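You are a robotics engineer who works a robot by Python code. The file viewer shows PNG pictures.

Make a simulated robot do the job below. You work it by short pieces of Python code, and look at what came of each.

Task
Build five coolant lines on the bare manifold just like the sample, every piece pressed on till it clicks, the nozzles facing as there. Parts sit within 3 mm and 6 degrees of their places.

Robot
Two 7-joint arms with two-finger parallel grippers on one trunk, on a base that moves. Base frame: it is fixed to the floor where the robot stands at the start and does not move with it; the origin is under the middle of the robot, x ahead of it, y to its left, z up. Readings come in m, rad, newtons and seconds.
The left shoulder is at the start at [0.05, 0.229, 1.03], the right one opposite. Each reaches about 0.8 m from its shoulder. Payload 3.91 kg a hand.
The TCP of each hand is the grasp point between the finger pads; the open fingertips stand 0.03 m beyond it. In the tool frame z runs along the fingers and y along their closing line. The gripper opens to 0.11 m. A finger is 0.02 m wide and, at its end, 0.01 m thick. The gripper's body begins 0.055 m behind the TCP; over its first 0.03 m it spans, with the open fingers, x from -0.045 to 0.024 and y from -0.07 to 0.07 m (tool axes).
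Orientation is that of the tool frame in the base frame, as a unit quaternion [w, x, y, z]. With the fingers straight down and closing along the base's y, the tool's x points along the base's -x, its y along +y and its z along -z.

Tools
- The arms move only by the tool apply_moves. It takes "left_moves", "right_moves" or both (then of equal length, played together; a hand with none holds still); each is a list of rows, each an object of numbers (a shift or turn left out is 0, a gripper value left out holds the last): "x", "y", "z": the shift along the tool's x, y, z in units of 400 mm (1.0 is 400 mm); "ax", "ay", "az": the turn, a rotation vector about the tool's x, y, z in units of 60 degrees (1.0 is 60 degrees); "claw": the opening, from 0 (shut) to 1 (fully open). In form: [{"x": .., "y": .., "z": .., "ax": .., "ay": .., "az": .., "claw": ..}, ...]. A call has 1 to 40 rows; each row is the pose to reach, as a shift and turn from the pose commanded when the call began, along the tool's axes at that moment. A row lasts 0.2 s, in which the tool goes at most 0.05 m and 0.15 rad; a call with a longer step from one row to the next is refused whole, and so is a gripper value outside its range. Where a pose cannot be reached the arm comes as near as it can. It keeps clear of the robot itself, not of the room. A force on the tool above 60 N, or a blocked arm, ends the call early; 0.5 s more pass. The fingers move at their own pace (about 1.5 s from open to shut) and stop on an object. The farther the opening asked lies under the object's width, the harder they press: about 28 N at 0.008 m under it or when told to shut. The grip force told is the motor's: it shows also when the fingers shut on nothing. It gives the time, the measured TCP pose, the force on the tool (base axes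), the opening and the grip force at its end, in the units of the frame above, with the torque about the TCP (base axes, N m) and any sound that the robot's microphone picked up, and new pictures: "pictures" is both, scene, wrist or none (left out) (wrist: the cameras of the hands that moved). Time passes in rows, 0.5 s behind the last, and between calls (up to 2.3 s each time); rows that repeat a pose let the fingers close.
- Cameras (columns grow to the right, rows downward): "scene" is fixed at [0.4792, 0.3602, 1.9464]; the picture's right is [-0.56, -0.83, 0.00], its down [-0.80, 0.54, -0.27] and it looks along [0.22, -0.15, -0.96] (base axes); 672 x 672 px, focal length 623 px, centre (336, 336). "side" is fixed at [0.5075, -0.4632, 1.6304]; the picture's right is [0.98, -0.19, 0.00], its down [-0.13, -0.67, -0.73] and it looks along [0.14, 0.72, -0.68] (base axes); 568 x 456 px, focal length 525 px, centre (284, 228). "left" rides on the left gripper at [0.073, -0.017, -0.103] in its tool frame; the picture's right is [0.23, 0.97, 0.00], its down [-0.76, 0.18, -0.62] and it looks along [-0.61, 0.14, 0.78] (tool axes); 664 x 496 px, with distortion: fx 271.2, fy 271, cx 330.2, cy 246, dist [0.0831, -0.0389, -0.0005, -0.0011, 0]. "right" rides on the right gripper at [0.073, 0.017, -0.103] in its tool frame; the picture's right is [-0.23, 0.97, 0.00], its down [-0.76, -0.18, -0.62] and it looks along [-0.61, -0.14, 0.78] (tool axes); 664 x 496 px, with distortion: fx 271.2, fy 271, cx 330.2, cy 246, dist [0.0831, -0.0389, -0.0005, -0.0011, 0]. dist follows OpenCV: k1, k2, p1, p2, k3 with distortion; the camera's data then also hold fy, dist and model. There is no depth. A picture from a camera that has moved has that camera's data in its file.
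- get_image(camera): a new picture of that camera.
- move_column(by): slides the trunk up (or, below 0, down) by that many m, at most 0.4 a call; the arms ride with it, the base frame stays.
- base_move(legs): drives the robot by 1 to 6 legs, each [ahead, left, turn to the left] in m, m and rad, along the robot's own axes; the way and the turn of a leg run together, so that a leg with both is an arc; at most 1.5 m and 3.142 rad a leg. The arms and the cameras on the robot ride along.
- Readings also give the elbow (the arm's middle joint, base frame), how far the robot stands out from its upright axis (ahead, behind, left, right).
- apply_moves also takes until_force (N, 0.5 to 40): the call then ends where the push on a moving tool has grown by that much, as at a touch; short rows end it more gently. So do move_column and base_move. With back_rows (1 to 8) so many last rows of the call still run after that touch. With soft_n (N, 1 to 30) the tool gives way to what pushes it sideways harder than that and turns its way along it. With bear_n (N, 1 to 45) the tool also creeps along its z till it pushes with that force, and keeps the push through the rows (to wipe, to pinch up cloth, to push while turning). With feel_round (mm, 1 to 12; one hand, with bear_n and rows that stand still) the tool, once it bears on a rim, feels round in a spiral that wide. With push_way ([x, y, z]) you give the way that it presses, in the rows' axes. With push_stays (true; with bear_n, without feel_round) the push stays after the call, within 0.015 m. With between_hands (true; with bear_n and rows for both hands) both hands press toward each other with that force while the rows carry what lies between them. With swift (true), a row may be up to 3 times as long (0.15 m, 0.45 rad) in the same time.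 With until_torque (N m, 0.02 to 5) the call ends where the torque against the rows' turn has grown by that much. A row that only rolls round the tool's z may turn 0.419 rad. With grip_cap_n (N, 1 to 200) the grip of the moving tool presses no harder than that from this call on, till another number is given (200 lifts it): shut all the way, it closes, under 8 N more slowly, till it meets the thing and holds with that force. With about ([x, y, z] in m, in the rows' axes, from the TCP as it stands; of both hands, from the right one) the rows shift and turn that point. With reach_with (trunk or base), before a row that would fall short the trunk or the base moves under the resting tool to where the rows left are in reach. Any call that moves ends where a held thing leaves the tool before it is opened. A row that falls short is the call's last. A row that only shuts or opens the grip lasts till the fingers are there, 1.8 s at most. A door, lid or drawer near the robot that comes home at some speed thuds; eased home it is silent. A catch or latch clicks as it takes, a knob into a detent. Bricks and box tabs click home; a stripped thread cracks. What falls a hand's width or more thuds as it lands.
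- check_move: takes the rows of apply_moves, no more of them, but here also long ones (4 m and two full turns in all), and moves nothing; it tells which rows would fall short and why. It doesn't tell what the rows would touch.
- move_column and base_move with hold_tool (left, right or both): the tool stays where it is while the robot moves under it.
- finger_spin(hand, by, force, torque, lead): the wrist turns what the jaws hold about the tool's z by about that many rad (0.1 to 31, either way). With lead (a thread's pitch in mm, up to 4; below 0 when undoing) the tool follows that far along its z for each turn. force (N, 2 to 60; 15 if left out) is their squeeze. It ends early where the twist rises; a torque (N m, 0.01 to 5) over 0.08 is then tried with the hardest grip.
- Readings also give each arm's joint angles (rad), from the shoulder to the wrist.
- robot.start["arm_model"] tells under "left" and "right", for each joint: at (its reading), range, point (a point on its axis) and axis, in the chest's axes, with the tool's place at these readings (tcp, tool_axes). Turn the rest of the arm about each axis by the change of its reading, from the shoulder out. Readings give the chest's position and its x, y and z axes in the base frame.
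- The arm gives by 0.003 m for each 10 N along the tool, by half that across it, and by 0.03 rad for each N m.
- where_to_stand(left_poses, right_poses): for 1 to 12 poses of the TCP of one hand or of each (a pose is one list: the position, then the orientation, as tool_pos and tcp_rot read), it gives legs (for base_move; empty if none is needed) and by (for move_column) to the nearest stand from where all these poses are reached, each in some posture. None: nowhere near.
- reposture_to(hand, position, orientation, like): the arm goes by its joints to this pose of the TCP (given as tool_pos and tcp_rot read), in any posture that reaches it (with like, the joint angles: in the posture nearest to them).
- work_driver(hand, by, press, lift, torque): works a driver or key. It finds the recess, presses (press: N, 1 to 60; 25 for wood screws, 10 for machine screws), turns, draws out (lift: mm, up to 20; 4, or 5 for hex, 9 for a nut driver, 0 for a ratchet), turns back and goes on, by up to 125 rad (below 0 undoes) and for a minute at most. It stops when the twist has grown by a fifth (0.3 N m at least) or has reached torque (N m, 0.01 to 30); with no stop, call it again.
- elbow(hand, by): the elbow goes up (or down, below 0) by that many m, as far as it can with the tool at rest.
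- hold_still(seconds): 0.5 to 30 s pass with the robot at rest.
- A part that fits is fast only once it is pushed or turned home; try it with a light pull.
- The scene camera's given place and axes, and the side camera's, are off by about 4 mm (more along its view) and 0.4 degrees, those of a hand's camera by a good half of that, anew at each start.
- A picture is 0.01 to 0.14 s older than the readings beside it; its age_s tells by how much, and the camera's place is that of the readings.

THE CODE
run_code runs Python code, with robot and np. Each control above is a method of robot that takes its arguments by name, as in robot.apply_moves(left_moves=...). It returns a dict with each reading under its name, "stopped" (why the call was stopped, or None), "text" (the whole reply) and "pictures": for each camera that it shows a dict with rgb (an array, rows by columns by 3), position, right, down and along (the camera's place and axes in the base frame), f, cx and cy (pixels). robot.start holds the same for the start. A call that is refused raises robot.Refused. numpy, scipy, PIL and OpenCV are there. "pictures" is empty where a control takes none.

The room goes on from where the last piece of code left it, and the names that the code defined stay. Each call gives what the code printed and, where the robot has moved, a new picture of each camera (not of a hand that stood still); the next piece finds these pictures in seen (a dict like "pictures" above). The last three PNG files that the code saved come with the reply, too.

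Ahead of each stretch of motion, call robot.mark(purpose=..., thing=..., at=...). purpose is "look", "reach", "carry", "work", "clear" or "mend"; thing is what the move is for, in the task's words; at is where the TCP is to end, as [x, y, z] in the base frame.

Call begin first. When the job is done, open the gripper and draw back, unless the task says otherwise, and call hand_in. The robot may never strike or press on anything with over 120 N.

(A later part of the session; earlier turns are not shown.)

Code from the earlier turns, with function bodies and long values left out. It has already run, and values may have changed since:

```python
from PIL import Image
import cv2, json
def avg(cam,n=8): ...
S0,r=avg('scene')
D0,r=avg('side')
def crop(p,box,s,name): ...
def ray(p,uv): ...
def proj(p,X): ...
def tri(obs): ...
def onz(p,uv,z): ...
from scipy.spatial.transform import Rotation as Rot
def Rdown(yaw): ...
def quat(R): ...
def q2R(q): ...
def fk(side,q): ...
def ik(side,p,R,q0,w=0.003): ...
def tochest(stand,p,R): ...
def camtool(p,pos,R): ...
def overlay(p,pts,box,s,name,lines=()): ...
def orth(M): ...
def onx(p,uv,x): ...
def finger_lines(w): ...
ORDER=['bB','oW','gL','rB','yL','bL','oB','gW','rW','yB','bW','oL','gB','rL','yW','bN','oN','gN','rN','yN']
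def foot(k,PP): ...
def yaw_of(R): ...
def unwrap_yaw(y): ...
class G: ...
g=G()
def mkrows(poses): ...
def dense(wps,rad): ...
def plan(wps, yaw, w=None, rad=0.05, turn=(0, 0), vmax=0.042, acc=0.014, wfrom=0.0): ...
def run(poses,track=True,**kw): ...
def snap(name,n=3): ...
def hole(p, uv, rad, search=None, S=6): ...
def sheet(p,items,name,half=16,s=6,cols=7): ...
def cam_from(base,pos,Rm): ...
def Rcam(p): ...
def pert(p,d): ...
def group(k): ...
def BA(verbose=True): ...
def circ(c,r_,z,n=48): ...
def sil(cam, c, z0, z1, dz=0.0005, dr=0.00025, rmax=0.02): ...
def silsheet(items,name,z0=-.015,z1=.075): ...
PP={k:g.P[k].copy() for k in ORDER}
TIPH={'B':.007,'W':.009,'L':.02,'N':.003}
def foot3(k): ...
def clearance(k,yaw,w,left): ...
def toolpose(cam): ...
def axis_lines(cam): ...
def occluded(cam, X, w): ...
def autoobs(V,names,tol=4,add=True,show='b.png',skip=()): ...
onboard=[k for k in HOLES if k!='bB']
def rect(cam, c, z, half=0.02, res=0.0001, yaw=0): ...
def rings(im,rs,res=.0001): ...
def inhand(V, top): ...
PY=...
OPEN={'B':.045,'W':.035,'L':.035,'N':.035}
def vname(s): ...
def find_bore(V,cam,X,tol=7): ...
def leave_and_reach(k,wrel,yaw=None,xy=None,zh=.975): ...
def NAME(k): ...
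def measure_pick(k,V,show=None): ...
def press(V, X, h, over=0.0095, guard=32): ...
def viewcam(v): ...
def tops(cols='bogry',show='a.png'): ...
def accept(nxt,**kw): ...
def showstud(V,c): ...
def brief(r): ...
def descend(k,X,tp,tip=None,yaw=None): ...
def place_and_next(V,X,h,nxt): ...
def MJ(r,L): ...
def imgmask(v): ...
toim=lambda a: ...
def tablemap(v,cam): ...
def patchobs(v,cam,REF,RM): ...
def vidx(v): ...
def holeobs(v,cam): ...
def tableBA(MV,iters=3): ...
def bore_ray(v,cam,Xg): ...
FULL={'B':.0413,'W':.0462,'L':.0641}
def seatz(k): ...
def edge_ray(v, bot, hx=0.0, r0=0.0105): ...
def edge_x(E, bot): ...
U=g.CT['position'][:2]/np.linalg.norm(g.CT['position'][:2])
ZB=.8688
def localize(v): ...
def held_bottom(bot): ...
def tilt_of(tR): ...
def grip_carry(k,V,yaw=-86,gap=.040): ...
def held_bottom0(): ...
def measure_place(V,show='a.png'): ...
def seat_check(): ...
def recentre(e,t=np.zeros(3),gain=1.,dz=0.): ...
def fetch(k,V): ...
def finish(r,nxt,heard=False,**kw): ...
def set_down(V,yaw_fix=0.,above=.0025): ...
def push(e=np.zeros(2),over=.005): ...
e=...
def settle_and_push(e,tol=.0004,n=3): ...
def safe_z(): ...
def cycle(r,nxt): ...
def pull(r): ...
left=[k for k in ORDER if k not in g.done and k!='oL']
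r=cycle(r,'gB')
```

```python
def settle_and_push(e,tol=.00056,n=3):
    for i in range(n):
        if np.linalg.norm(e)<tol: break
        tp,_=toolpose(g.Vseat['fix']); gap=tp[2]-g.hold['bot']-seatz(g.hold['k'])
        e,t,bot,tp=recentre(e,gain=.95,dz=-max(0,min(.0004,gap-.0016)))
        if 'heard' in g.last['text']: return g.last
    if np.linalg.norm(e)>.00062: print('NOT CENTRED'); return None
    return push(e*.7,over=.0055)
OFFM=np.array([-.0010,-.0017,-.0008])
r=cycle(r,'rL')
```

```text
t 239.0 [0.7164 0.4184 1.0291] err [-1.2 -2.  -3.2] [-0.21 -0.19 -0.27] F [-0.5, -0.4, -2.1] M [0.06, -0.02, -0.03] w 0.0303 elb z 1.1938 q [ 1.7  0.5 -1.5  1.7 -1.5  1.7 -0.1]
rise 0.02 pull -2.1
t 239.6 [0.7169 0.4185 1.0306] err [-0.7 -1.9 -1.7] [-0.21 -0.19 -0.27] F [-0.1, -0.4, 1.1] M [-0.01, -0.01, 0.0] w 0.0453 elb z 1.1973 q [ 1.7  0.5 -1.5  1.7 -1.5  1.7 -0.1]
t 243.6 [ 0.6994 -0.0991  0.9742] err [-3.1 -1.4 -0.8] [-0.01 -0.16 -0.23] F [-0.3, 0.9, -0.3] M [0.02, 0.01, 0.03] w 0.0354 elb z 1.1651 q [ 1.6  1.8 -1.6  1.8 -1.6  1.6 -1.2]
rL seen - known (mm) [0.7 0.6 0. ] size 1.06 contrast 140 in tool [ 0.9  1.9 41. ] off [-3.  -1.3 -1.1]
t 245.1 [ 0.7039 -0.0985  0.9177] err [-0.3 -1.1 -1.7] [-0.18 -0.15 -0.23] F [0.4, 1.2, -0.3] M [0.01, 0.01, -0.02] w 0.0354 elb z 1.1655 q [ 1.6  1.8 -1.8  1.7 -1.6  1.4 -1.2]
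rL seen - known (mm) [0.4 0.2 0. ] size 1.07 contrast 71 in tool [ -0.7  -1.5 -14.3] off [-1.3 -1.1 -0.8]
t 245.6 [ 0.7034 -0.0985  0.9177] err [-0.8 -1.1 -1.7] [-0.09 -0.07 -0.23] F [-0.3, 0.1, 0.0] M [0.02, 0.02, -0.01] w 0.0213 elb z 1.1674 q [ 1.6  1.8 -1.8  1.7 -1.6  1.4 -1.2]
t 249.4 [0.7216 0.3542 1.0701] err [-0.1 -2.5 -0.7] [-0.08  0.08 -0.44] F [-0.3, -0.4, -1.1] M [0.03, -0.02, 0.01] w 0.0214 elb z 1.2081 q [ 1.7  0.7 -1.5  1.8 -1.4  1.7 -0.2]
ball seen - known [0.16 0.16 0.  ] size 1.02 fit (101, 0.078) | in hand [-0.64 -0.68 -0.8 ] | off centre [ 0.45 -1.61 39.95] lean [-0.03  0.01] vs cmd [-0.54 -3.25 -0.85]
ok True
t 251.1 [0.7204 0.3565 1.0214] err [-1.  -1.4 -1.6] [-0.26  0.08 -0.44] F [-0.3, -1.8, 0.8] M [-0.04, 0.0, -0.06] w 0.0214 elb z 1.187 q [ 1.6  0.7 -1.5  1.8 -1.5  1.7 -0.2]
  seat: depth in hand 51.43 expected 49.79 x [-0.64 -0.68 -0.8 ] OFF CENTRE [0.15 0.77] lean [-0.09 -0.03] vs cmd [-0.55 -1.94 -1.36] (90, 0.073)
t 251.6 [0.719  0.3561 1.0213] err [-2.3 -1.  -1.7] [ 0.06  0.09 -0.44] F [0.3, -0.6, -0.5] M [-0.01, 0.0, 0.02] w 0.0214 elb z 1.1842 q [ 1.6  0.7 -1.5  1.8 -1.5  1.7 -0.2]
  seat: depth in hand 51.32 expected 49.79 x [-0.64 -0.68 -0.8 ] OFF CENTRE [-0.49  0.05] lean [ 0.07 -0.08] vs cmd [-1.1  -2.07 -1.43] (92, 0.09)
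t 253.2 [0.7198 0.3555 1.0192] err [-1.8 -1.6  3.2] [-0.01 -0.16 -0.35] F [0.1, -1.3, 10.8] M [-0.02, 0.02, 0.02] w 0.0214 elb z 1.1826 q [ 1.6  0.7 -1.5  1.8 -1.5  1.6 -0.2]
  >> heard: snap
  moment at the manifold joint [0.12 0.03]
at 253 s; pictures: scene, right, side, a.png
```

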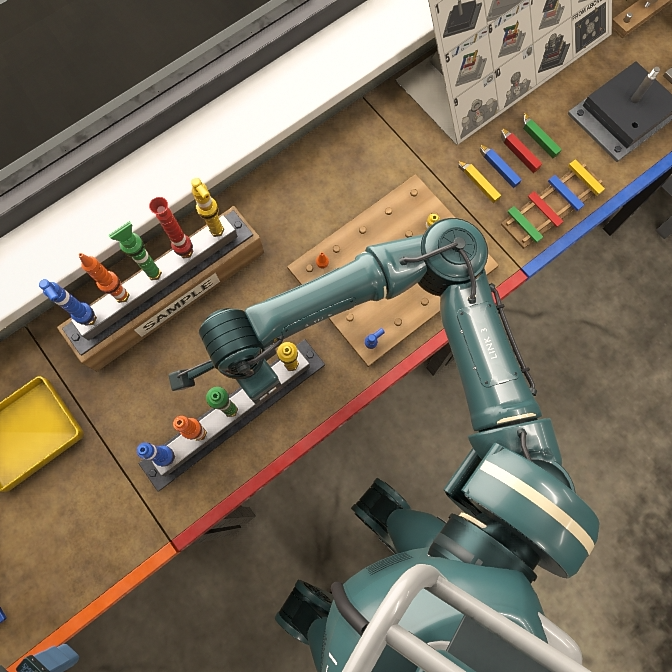

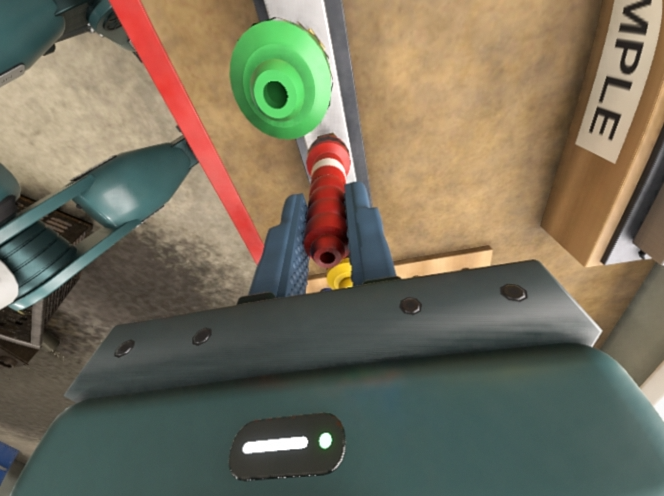

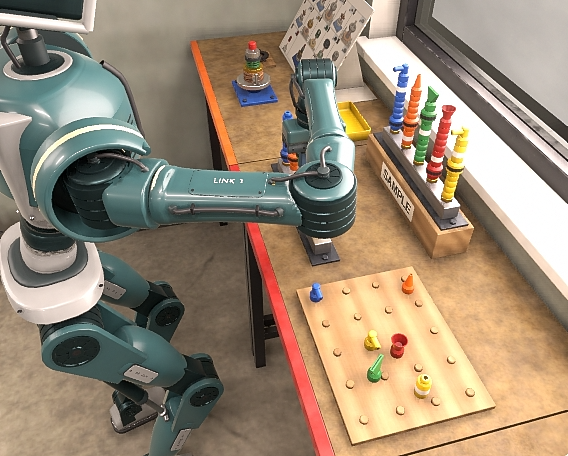

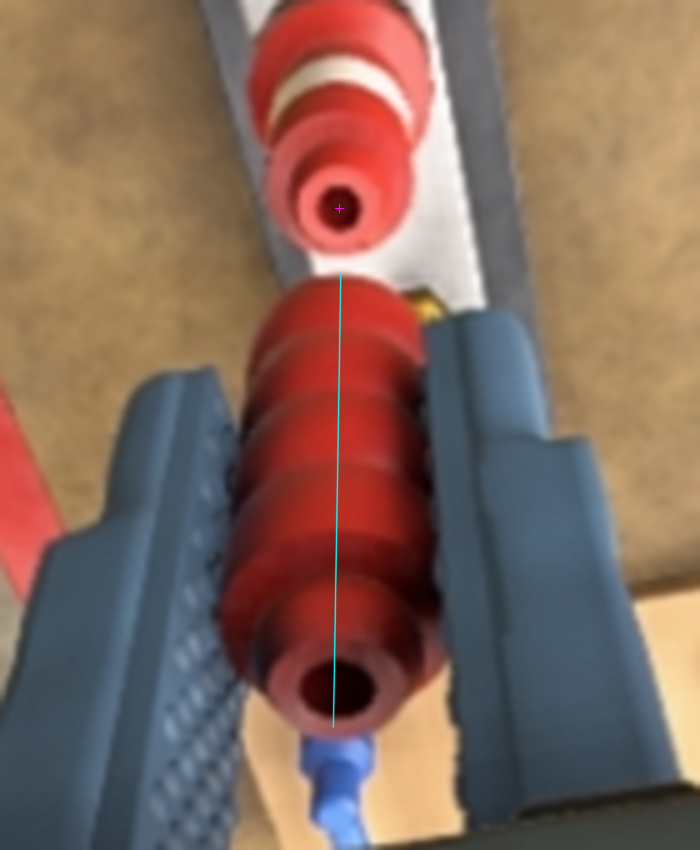

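```python
def set_down(V,yaw_fix=0.,above=.0028,wh=.25):
    k=g.hold['k']; tp,tR=toolpose(V['fix']); hb=held_bottom(g.hold['bot']); t=tilt_of(tR)*.5+np.radians([0,0,-yaw_fix])
    dR=Rot.from_rotvec(-t).as_matrix(); tgt=np.r_[g.port[k[0]][:2],seatz(k)]; want=tgt-dR@tR@hb
    off=tp-g.p; off=wh*off+(1-wh)*OFFM; pc=want-off; pc[2]=want[2]+.0005+above
    robot.mark(purpose="work",thing="press the "+NAME(k)+" on till it clicks",at=want.round(4).tolist())
    H=g.p[2]-pc[2]; poses=[]; fr=[.1,.3,.54,.73,.87,.96,1]
    for i,f in enumerate(fr):
        s=min(1,(i+1)/3); poses.append((np.r_[g.p[:2]+(pc-g.p)[:2]*s,g.p[2]-H*f],Rot.from_rotvec(-t*s).as_matrix()@g.R,None))
    r=run(poses); return seat_check()
r=cycle(r,'yW')
```

```text
t 254.1 [0.7201 0.3554 1.0192] err [-1.5 -1.7 -2.8] [ 0.06  0.09 -0.44] F [0.3, 0.3, -5.0] M [0.09, -0.02, -0.01] w 0.0214 elb z 1.1853 q [ 1.6  0.7 -1.5  1.8 -1.5  1.7 -0.2]
rise 0.07 pull -5.0
t 255.1 [0.7202 0.3554 1.0194] err [-1.4 -1.7 -2.6] [ 0.06  0.09 -0.44] F [0.6, 0.3, 0.2] M [-0.03, 0.01, -0.02] w 0.035 elb z 1.1853 q [ 1.6  0.7 -1.5  1.8 -1.5  1.6 -0.2]
t 259.0 [ 0.8024 -0.072   0.9731] err [-3.3 -2.2 -1.9] [0.09 0.07 0.18] F [0.4, -0.4, -0.2] M [0.02, -0.02, 0.01] w 0.035 elb z 1.1651 q [ 1.5  1.5 -1.5  1.4 -1.6  1.6 -1.2]
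yW seen - known (mm) [-0.1 -0.3  0. ] size 1.06 contrast 130 in tool [ 1.   1.  58.5] off [-2.9 -2.6 -1.5]
t 260.5 [ 0.8024 -0.0705  0.9075] err [-4.1 -1.1 -0.9] [0.18 0.15 0.18] F [0.3, -0.4, -0.1] M [0.05, 0.0, -0.01] w 0.035 elb z 1.1558 q [ 1.3  1.5 -1.5  1.4 -1.6  1.4 -1.2]
yW seen - known (mm) [-0.3  0.4  0. ] size 1.07 contrast 106 in tool [ 0.5  1.  -7.6] off [-3.9 -1.6 -0.9]
t 261.2 [ 0.8024 -0.0705  0.9074] err [-4.1 -1.1 -1. ] [0.25 0.06 0.18] F [-0.2, 0.7, -0.6] M [-0.01, 0.01, 0.02] w 0.0216 elb z 1.1558 q [ 1.3  1.5 -1.5  1.4 -1.6  1.4 -1.2]
t 264.6 [0.7232 0.2901 1.0747] err [-2.9 -1.9 -2.9] [ 0.08  0.08 -0.44] F [-1.1, -0.1, 0.2] M [0.03, -0.01, 0.0] w 0.0216 elb z 1.1924 q [ 1.7  0.9 -1.4  1.9 -1.4  1.8 -0.3]
ball seen - known [0.24 0.11 0.  ] size 1.06 fit (73, 0.081) | in hand [0.17 0.24 0.52] | off centre [-1.13 -0.34 39.4 ] lean [-0.07  0.12] vs cmd [-2.05 -2.1  -1.4 ]
ok True
t 266.2 [0.7258 0.2911 1.0283] err [-0.6 -0.9 -1.8] [ 0.04  0.14 -0.44] F [-1.4, -0.2, -0.4] M [0.0, -0.02, -0.03] w 0.0216 elb z 1.1731 q [ 1.6  0.9 -1.4  1.9 -1.5  1.7 -0.3]
  seat: depth in hand 40.83 expected 38.65 x [0.17 0.24 0.52] OFF CENTRE [0.43 0.48] lean [0.02 0.11] vs cmd [-0.8  -1.36 -1.12] (69, 0.082)
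t 266.7 [0.7254 0.2897 1.0278] err [-0.6 -1.8 -1.9] [ 0.04  0.14 -0.44] F [0.4, -0.9, 0.8] M [0.01, -0.01, 0.0] w 0.0216 elb z 1.1727 q [ 1.6  0.9 -1.4  1.9 -1.5  1.7 -0.3]
  seat: depth in hand 39.86 expected 38.65 x [0.17 0.24 0.52] OFF CENTRE [-0.2  -0.26] lean [0.01 0.09] vs cmd [-1.03 -1.63 -1.69] (67, 0.083)
t 268.3 [0.7241 0.2903 1.0274] err [-2.  -1.4  4.4] [ 0.13 -0.1  -0.35] F [1.1, 1.3, 12.1] M [-0.01, 0.09, 0.06] w 0.0216 elb z 1.1727 q [ 1.6  0.9 -1.4  1.9 -1.5  1.7 -0.3]
  >> heard: snap
  moment at the manifold joint [-0.17  0.22]
at 268 s; pictures: scene, right, side, a.png
```

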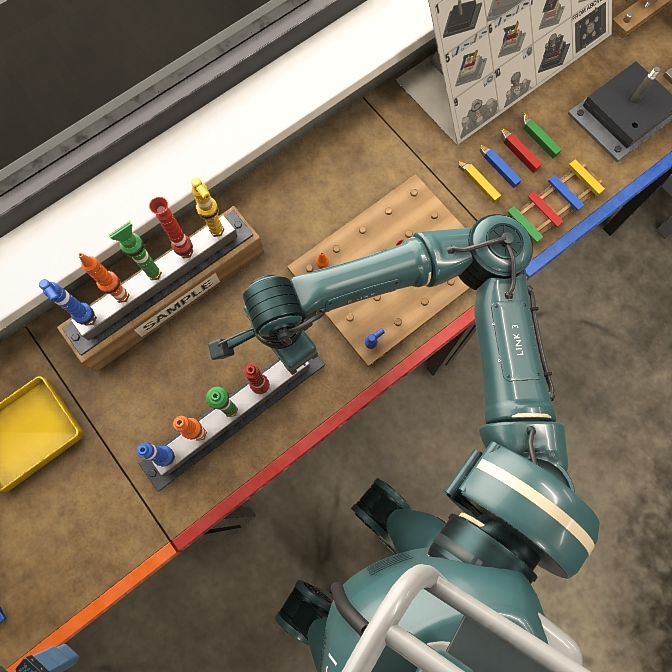

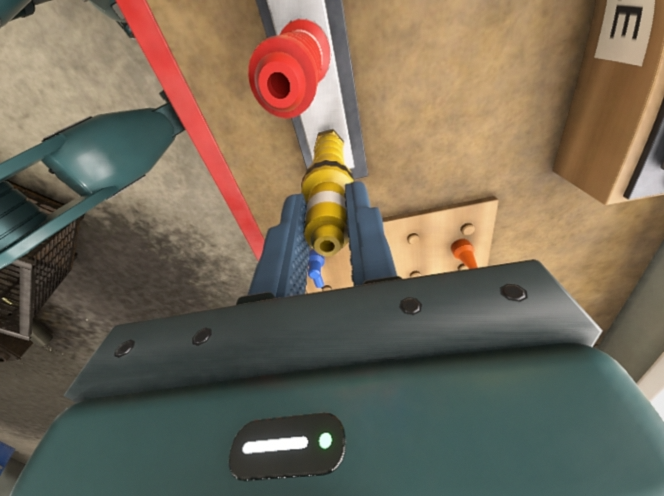

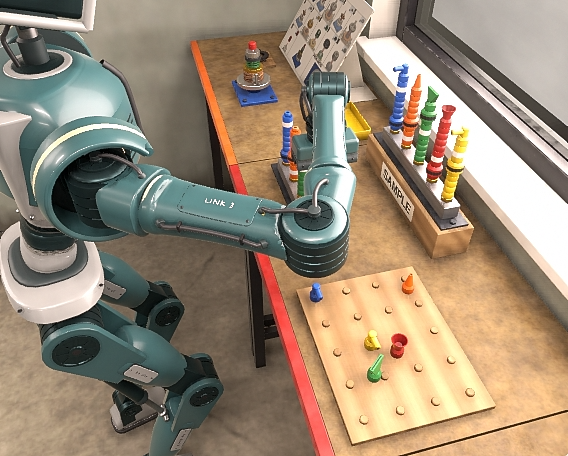

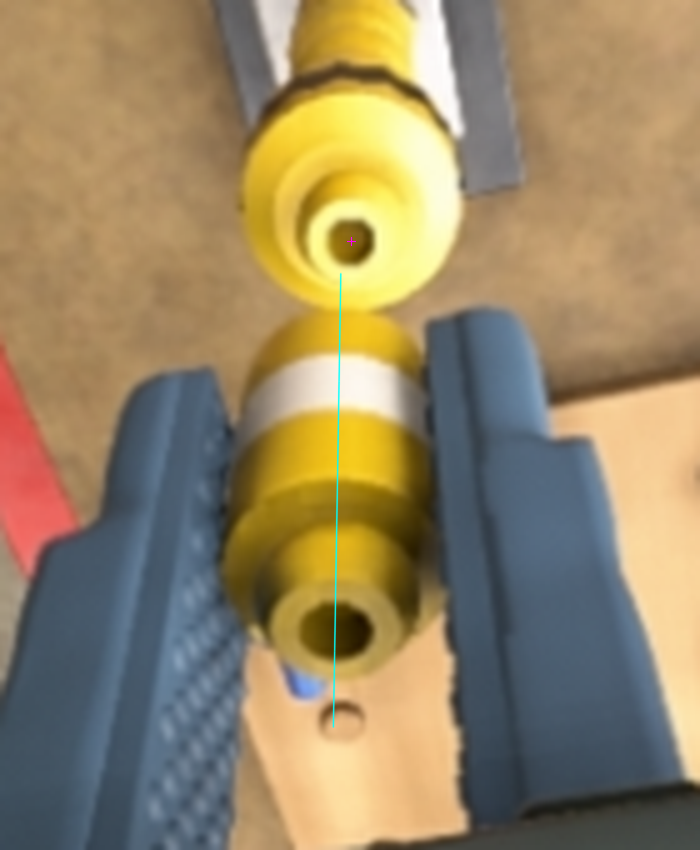

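```python
BV=[v for v in g.views if v['tp'][1]<.2 and('hover' in v['name'] or '_at' in v['name'])]
NP={k:g.P[k].copy() for k in('bN','yN','gN','oN','rN')}; print({k:(v*1000).round(1) for k,v in NP.items()})
def good_views(X,n=5):
    out=[]
    for v in BV:
        cam=viewcam(v); D=X-cam['position']; dz=D@cam['along']
        if dz<.03 or np.hypot(D@cam['right'],D@cam['down'])>1.3*dz: continue
        uv=proj(cam,X)[0]
        if not(35<uv[0]<630 and 35<uv[1]<300): continue
        if any(occluded(cam,X+d,v['w']) for d in[(0,0,0),(0,-.025,0),(.012,.012,0),(-.012,-.012,0)]): continue
        out.append((np.hypot(D[0],D[1])/-D[2],v['name'],cam))
    return sorted(out,key=lambda a:a[0])[:n]
rows=[]
for k,z in(('bN',.8995),('yN',.8995),('gN',.9105)):
    ts=[]
    for s_,n,cam in good_views(np.r_[NP[k][:2],z],4):
        t=rings(rect(cam,NP[k],z,half=.032,res=.00018),[],res=.00018); cv2.putText(t,n,(3,14),0,.5,(0,0,0),1); ts.append(t)
    while len(ts)<4: ts.append(0*ts[0])
    rows.append(np.concatenate(ts,1))
Image.fromarray(np.concatenate(rows,0)).save('a.png')
cs=dict(g.cams['scene']); cs['rgb']=S0['rgb']; cd=dict(g.cams['side']); cd['rgb']=D0['rgb']
ts=[[rings(rect(c_,g.P[k] if k!='sg' else (g.P['sg1']+g.P['sg2'])/2,z,half=.036,res=.00018,yaw=3.83),[],res=.00018) for k,z in(('sb',1.1237),('sy',1.1237),('sg',1.1365))] for c_ in(cs,cd)]
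Image.fromarray(np.concatenate([np.concatenate(t,1) for t in ts],0)).save('b.png')
```

```text
{'bN': array([684.8, 150.6, 904.6]), 'yN': array([753. ,  30.6, 904.6]), 'gN': array([739.6, -29.9, 909.2]), 'oN': array([860.3, 136.7, 913.4]), 'rN': array([791.5,   7.3, 907.5])}
at 268 s; pictures: a.png, b.png
```

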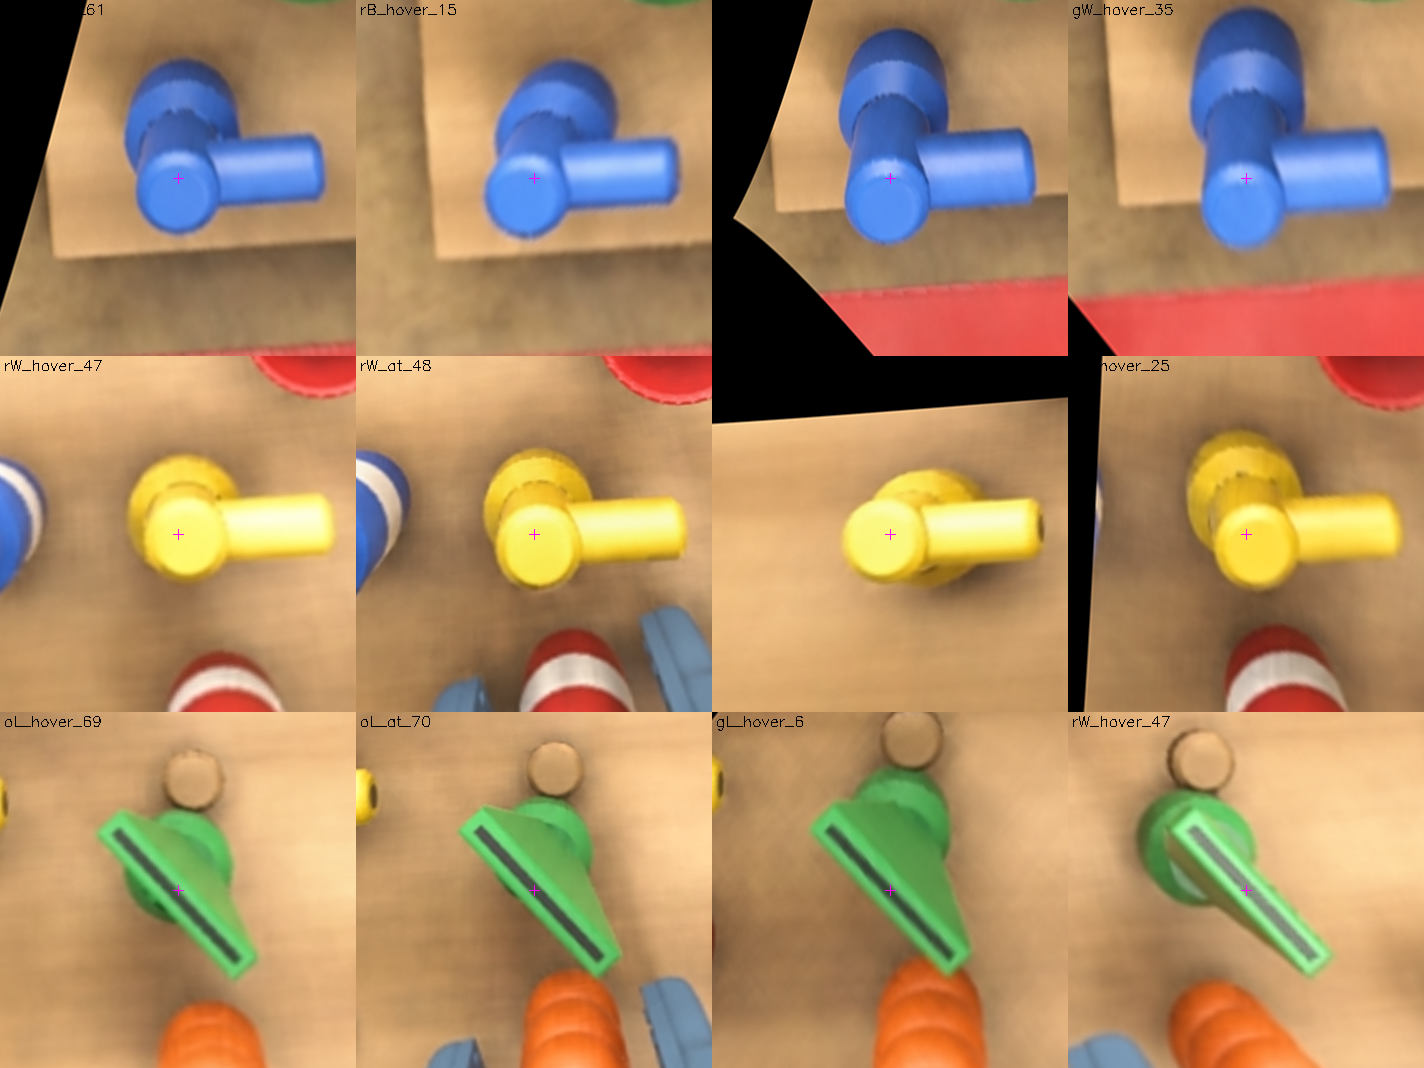

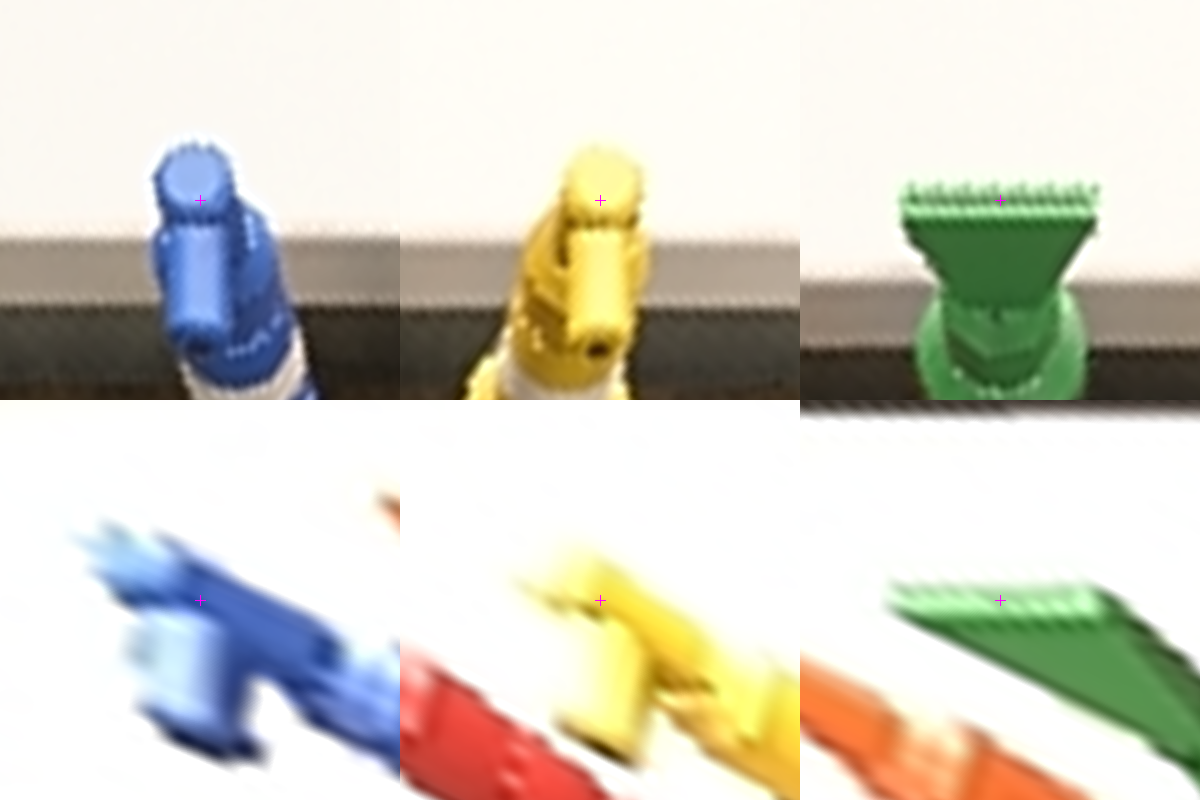

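```python
NP['bN'][:2]=(.6856,.1507); NP['yN'][:2]=(.7536,.0298); NP['gN'][:2]=(.7389,-.0304)
for k in NP: PP[k]=NP[k].copy()
D,_=avg('side',3); cd=dict(g.cams['side']); cd['rgb']=D['rgb']
c0=np.array([.78,.03]); res=.0003; half=.165
im=rect(cd,c0,.8741,half=half,res=res); n=im.shape[0]
w2p=lambda P:(int(n/2-(P[1]-c0[1])/res),int(n/2-(P[0]-c0[0])/res))
for k,P in NP.items(): cv2.circle(im,w2p(P),int(.011/res),(0,255,255),1)
for k in('p1','p2','p3','p4'): cv2.drawMarker(im,w2p(g.P[k]),(255,0,255),cv2.MARKER_CROSS,11,1)
Image.fromarray(im).save('a.png')
ts=[]
for k in('gN','oN','bN','yN'):
    for s_,nm,cam in good_views(np.r_[NP[k][:2],.88],2):
        t=rings(rect(cam,NP[k],.8741,half=.04,res=.00022),[.011],res=.00022); cv2.putText(t,nm,(3,14),0,.5,(0,0,0),1); ts.append(t)
Image.fromarray(np.concatenate([np.concatenate(ts[0::2],1),np.concatenate(ts[1::2],1)],0)).save('b.png'); print(ts[0].shape,n)
```

```text
(364, 364, 3) 1100
at 268 s; pictures: a.png, b.png
```

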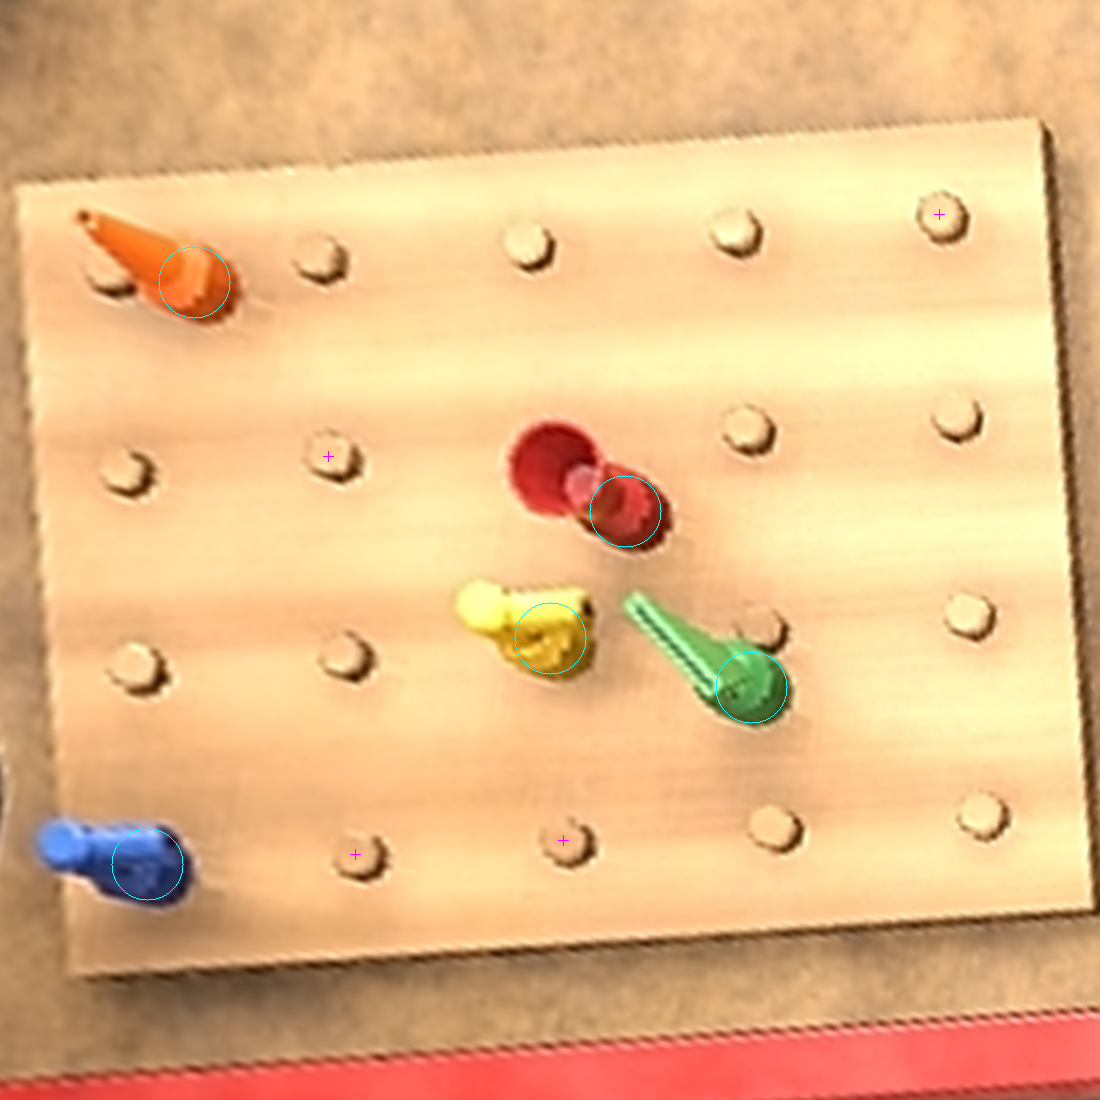

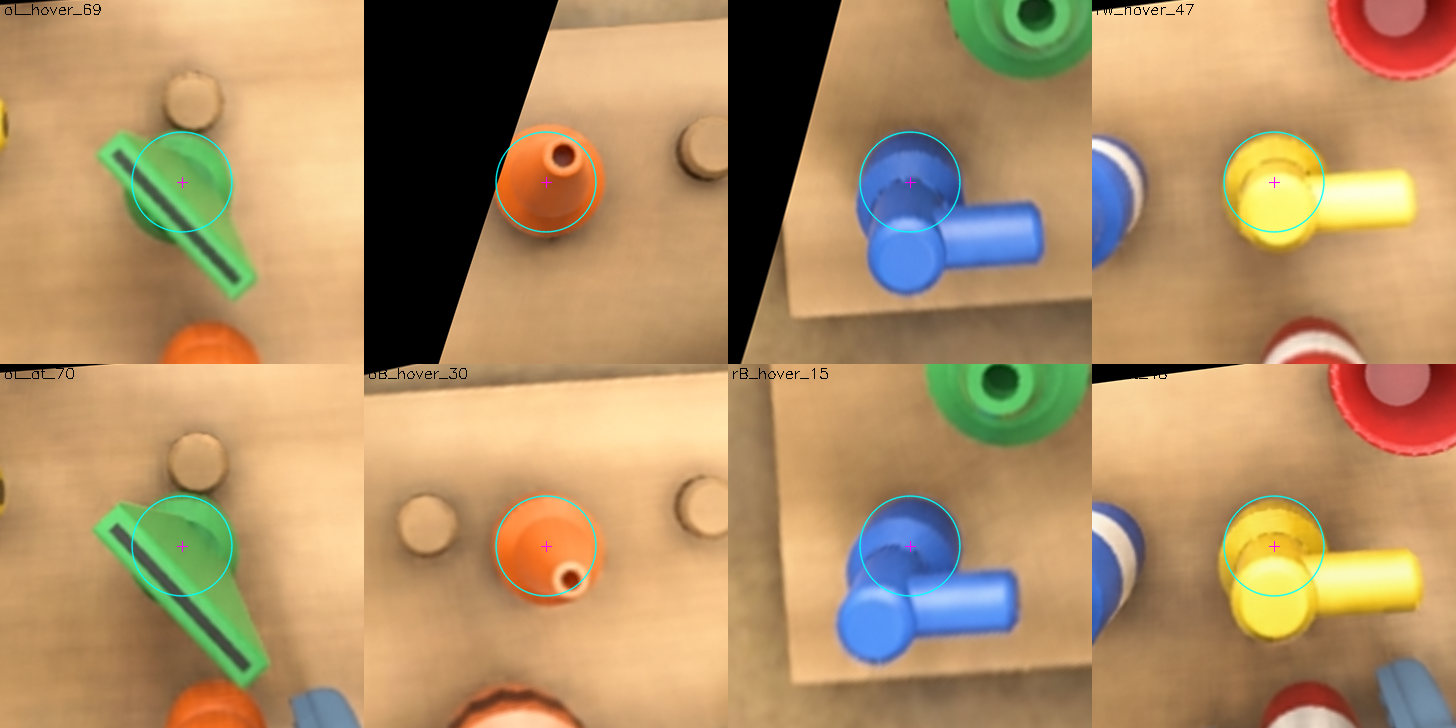

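```python
NH={'bN':.0363,'yN':.0363,'oN':.045,'gN':.042,'rN':.0395}
PY.update(bN=-86.2,oN=-92,gN=-137.3,rN=-165,yN=-86.2); TIPN={'bN':.004,'yN':.004,'oN':.004,'gN':.0078,'rN':.022}
def accept(nxt,**kw):
    k=g.hold['k']
    if k not in g.done:
        g.height[k[0]]=seatz(k)+(NH[k] if k[1]=='N' else FULL[k[1]]); g.done.append(k)
    if k in onboard: onboard.remove(k)
    if nxt:
        wrel=.041 if k=='rN' else OPEN[k[1]]
        if nxt[1]=='N': OPEN['N']=.041 if nxt=='rN' else .035; TIPH['N']=TIPN[nxt]
        return leave_and_reach(nxt,wrel,**kw)
def noz_lines(k,c,zb,ang):
    Ls=[circ(c,.011,zb+.012),circ(c,.0096,zb)]; d=np.array([np.cos(np.radians(ang)),np.sin(np.radians(ang)),0]); c3=np.r_[c[:2],zb]
    if k in('bN','yN'): Ls+=[circ(c,.0065,zb+.0363),np.array([c3+(0,0,.0305)+d*s for s in np.linspace(0,.026,5)])]
    if k=='gN': Ls.append(np.array([c3+(0,0,.042)+d*s for s in np.linspace(-.0155,.0155,5)]))
    if k=='oN': Ls.append(circ(c,.0025,zb+.045))
    if k=='rN': Ls.append(circ(c,.0138,zb+.0395))
    return Ls
NA={'bN':-86.2,'yN':-86.2,'gN':42.7,'oN':0,'rN':0}
def show_pick(k,V,name='a.png'):
    cam=viewcam(V); tp,tR=toolpose(cam); print('in tool',(tR.T@(np.r_[PP[k][:2],ZB]-tp)*1000).round(1),'off',((tp-g.p)*1000).round(1))
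    u,v=proj(cam,np.r_[PP[k][:2],ZB+.02])[0].astype(int)
    a=overlay(cam,[],(u-45,v-45,u+45,v+55),7,None,noz_lines(k,PP[k],ZB,NA[k])); b=overlay(cam,[],(u-45,v-45,u+45,v+55),7,None)
    Image.fromarray(np.concatenate([a,b],1)).save(name); return tp
V=finish(r,'bN')
if V is not None: tp=show_pick('bN',V); tops(show='b.png')
```

```text
t 269.2 [0.7244 0.2905 1.0275] err [-1.7 -1.2 -2. ] [ 0.13  0.06 -0.44] F [0.0, 0.1, -1.9] M [-0.01, 0.02, -0.01] w 0.0216 elb z 1.1733 q [ 1.6  0.9 -1.4  1.9 -1.5  1.7 -0.3]
rise 0.11 pull -1.9
t 269.9 [0.7249 0.2906 1.0281] err [-1.2 -1.1 -1.4] [ 0.13  0.06 -0.44] F [-1.4, 0.0, 0.2] M [-0.01, -0.02, 0.0] w 0.0347 elb z 1.1787 q [ 1.6  0.9 -1.4  1.9 -1.5  1.7 -0.3]
t 272.3 [0.6868 0.1499 0.971 ] err [-0.4 -2.2 -4. ] [ 0.16  0.01 -0.24] F [-0.5, -0.4, 0.0] M [-0.01, 0.0, 0.02] w 0.0347 elb z 1.1667 q [ 1.4  1.4 -1.4  2.2 -1.6  1.6 -0.6]
in tool [  1.2  -0.5 103.6] off [-0.9 -2.6 -2.6]
b [ 708.3  546.3 1034.5] vs expected [0.2 0.5 0.2] 0.3
o [ 712.7  482.6 1034. ] vs expected [ 0.3  0.6 -0.4] 0.2
g [ 716.9  418.9 1033.9] vs expected [ 0.2  0.8 -0.4] 0.1
r [ 723.7  354.8 1031. ] vs expected [ 2.7  0.5 -3.4] 2.0
y [ 720.1  291.7 1039.6] vs expected [-5.1  1.1  5.3] 3.5
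at 272 s; pictures: scene, right, side, a.png, b.png
```

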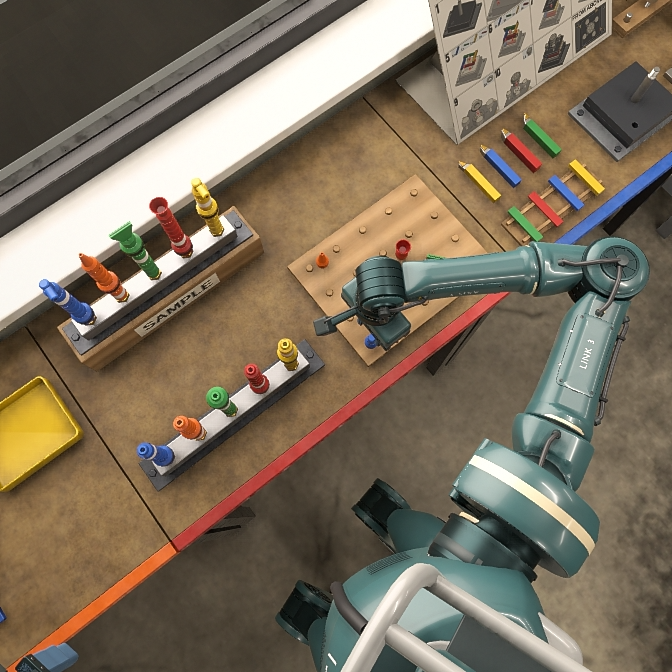

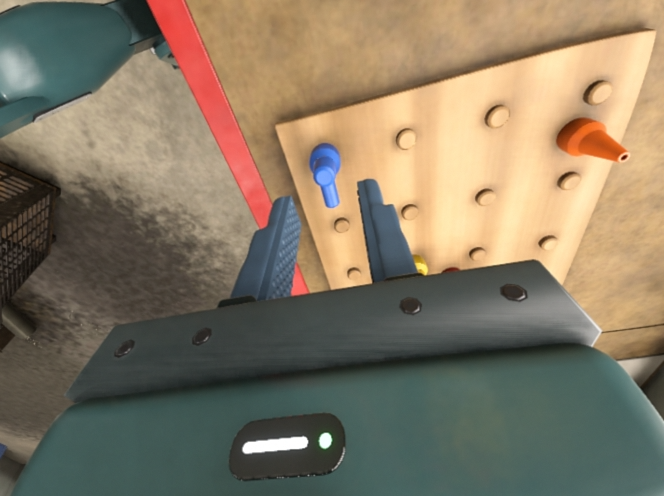

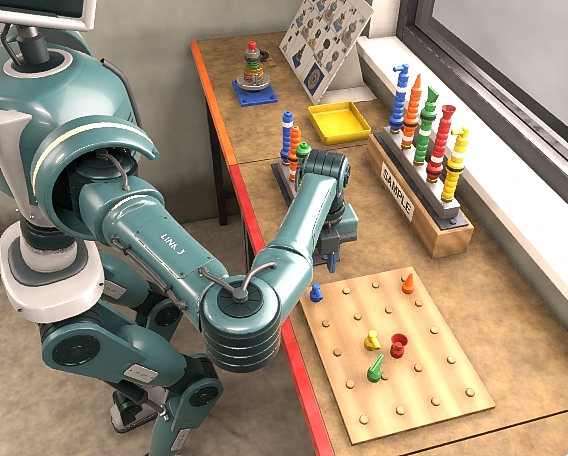

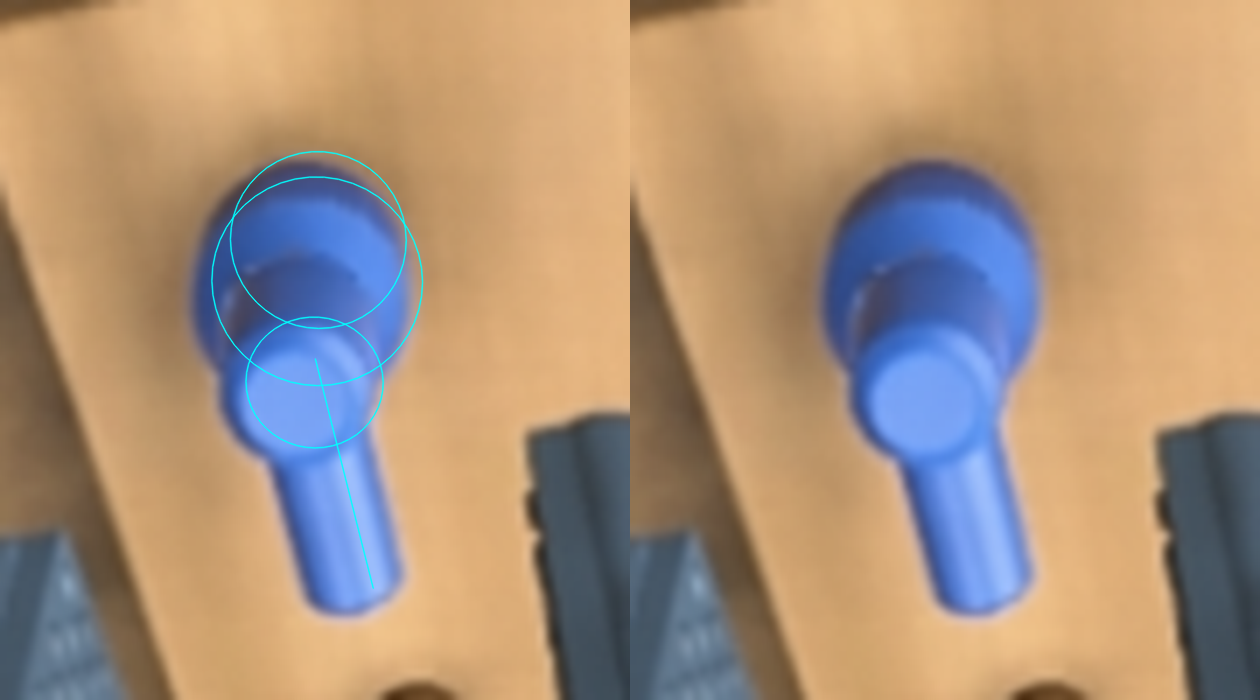

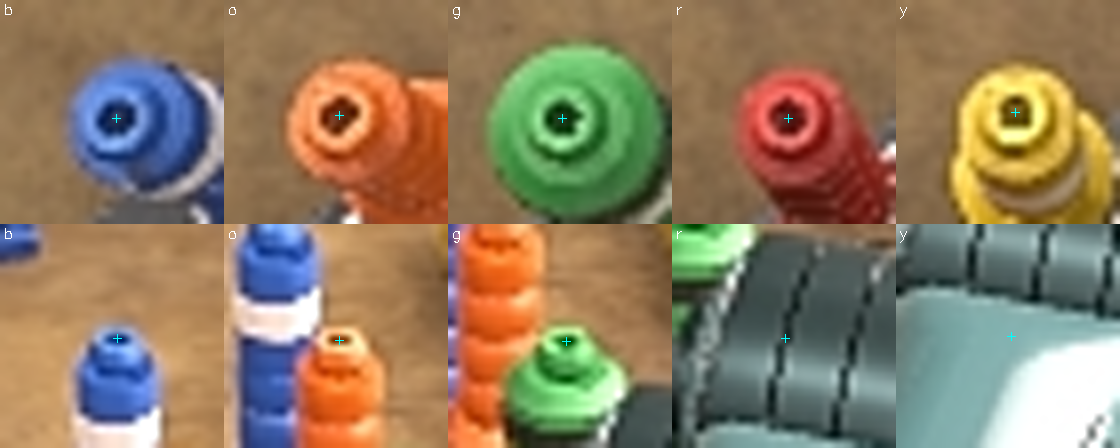

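```python
k='bN'; cam=viewcam(V); u,v=proj(cam,np.r_[PP[k][:2],ZB+.02])[0].astype(int)
X=onz(cam,np.array([296,400])/7+(u-45,v-45),ZB+.0363); print(X,X-PP[k])
S,_=avg('scene',2); cs=dict(g.cams['scene']); cs['rgb']=S['rgb']
tp,tR=toolpose(cam); cp=cam['position']
overlay(cs,[cp,cp+(0,.03,0),cp+(0,.03,.02),np.r_[g.port['y'][:2],cp[2]]],(270,270,400,380),8,'a.png',[circ(g.port['y'],.016,cp[2])])
Vy=[w for w in g.views if w['name'].startswith('yW_seated')][0]
```

```text
[0.68357529 0.14941704 0.9051    ] [-0.00202471 -0.00128296  0.00049329]
at 272 s; pictures: a.png
```

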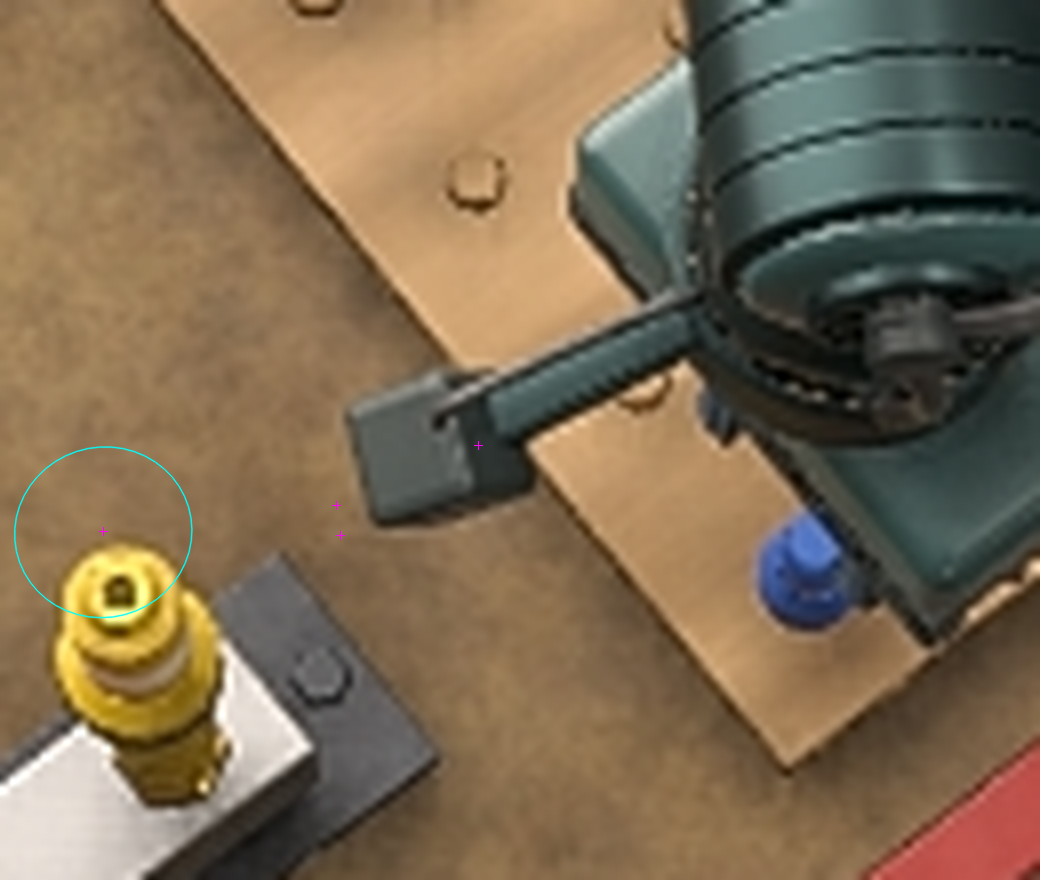

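```python
def descend_n(k,X,tp,zoff=None):
    off=.65*(tp-g.p)+.35*np.array([-.002,-.0013,-.001])
    grasp=np.r_[X[:2],ZB+TIPN[k]+.03]; t=grasp-off
    robot.mark(purpose="reach",thing=NAME(k),at=grasp.round(4).tolist())
    run(plan([t],unwrap_yaw(yaw_of(g.R)),turn=(0,0),acc=.011)); return snap(vname(k+'_at'))
PP[k][:2]=(.6843,.1500)
V=descend_n(k,np.array([.6838,.1497]),tp); tp=show_pick(k,V)
E,con=edge_ray(V,tp[2]-ZB,0); print('x by edge',(edge_x(E,tp[2]-ZB)-.0096)/U[0],con,'tip above board',tp[2]-.03-ZB)
```

```text
t 273.8 [0.6842 0.1512 0.9033] err [-0.9 -0.7 -1.5] [ 0.16  0.01 -0.24] F [-0.7, -0.7, 0.5] M [0.0, -0.02, 0.0] w 0.0347 elb z 1.1506 q [ 1.3  1.4 -1.5  2.2 -1.8  1.4 -0.5]
in tool [-0.5 -0.1 34.8] off [-0.7 -1.4 -1.3]
x by edge 6.133350650582126e-05 84.45744 tip above board 0.004768026891898924
at 274 s; pictures: scene, right, side, a.png
```

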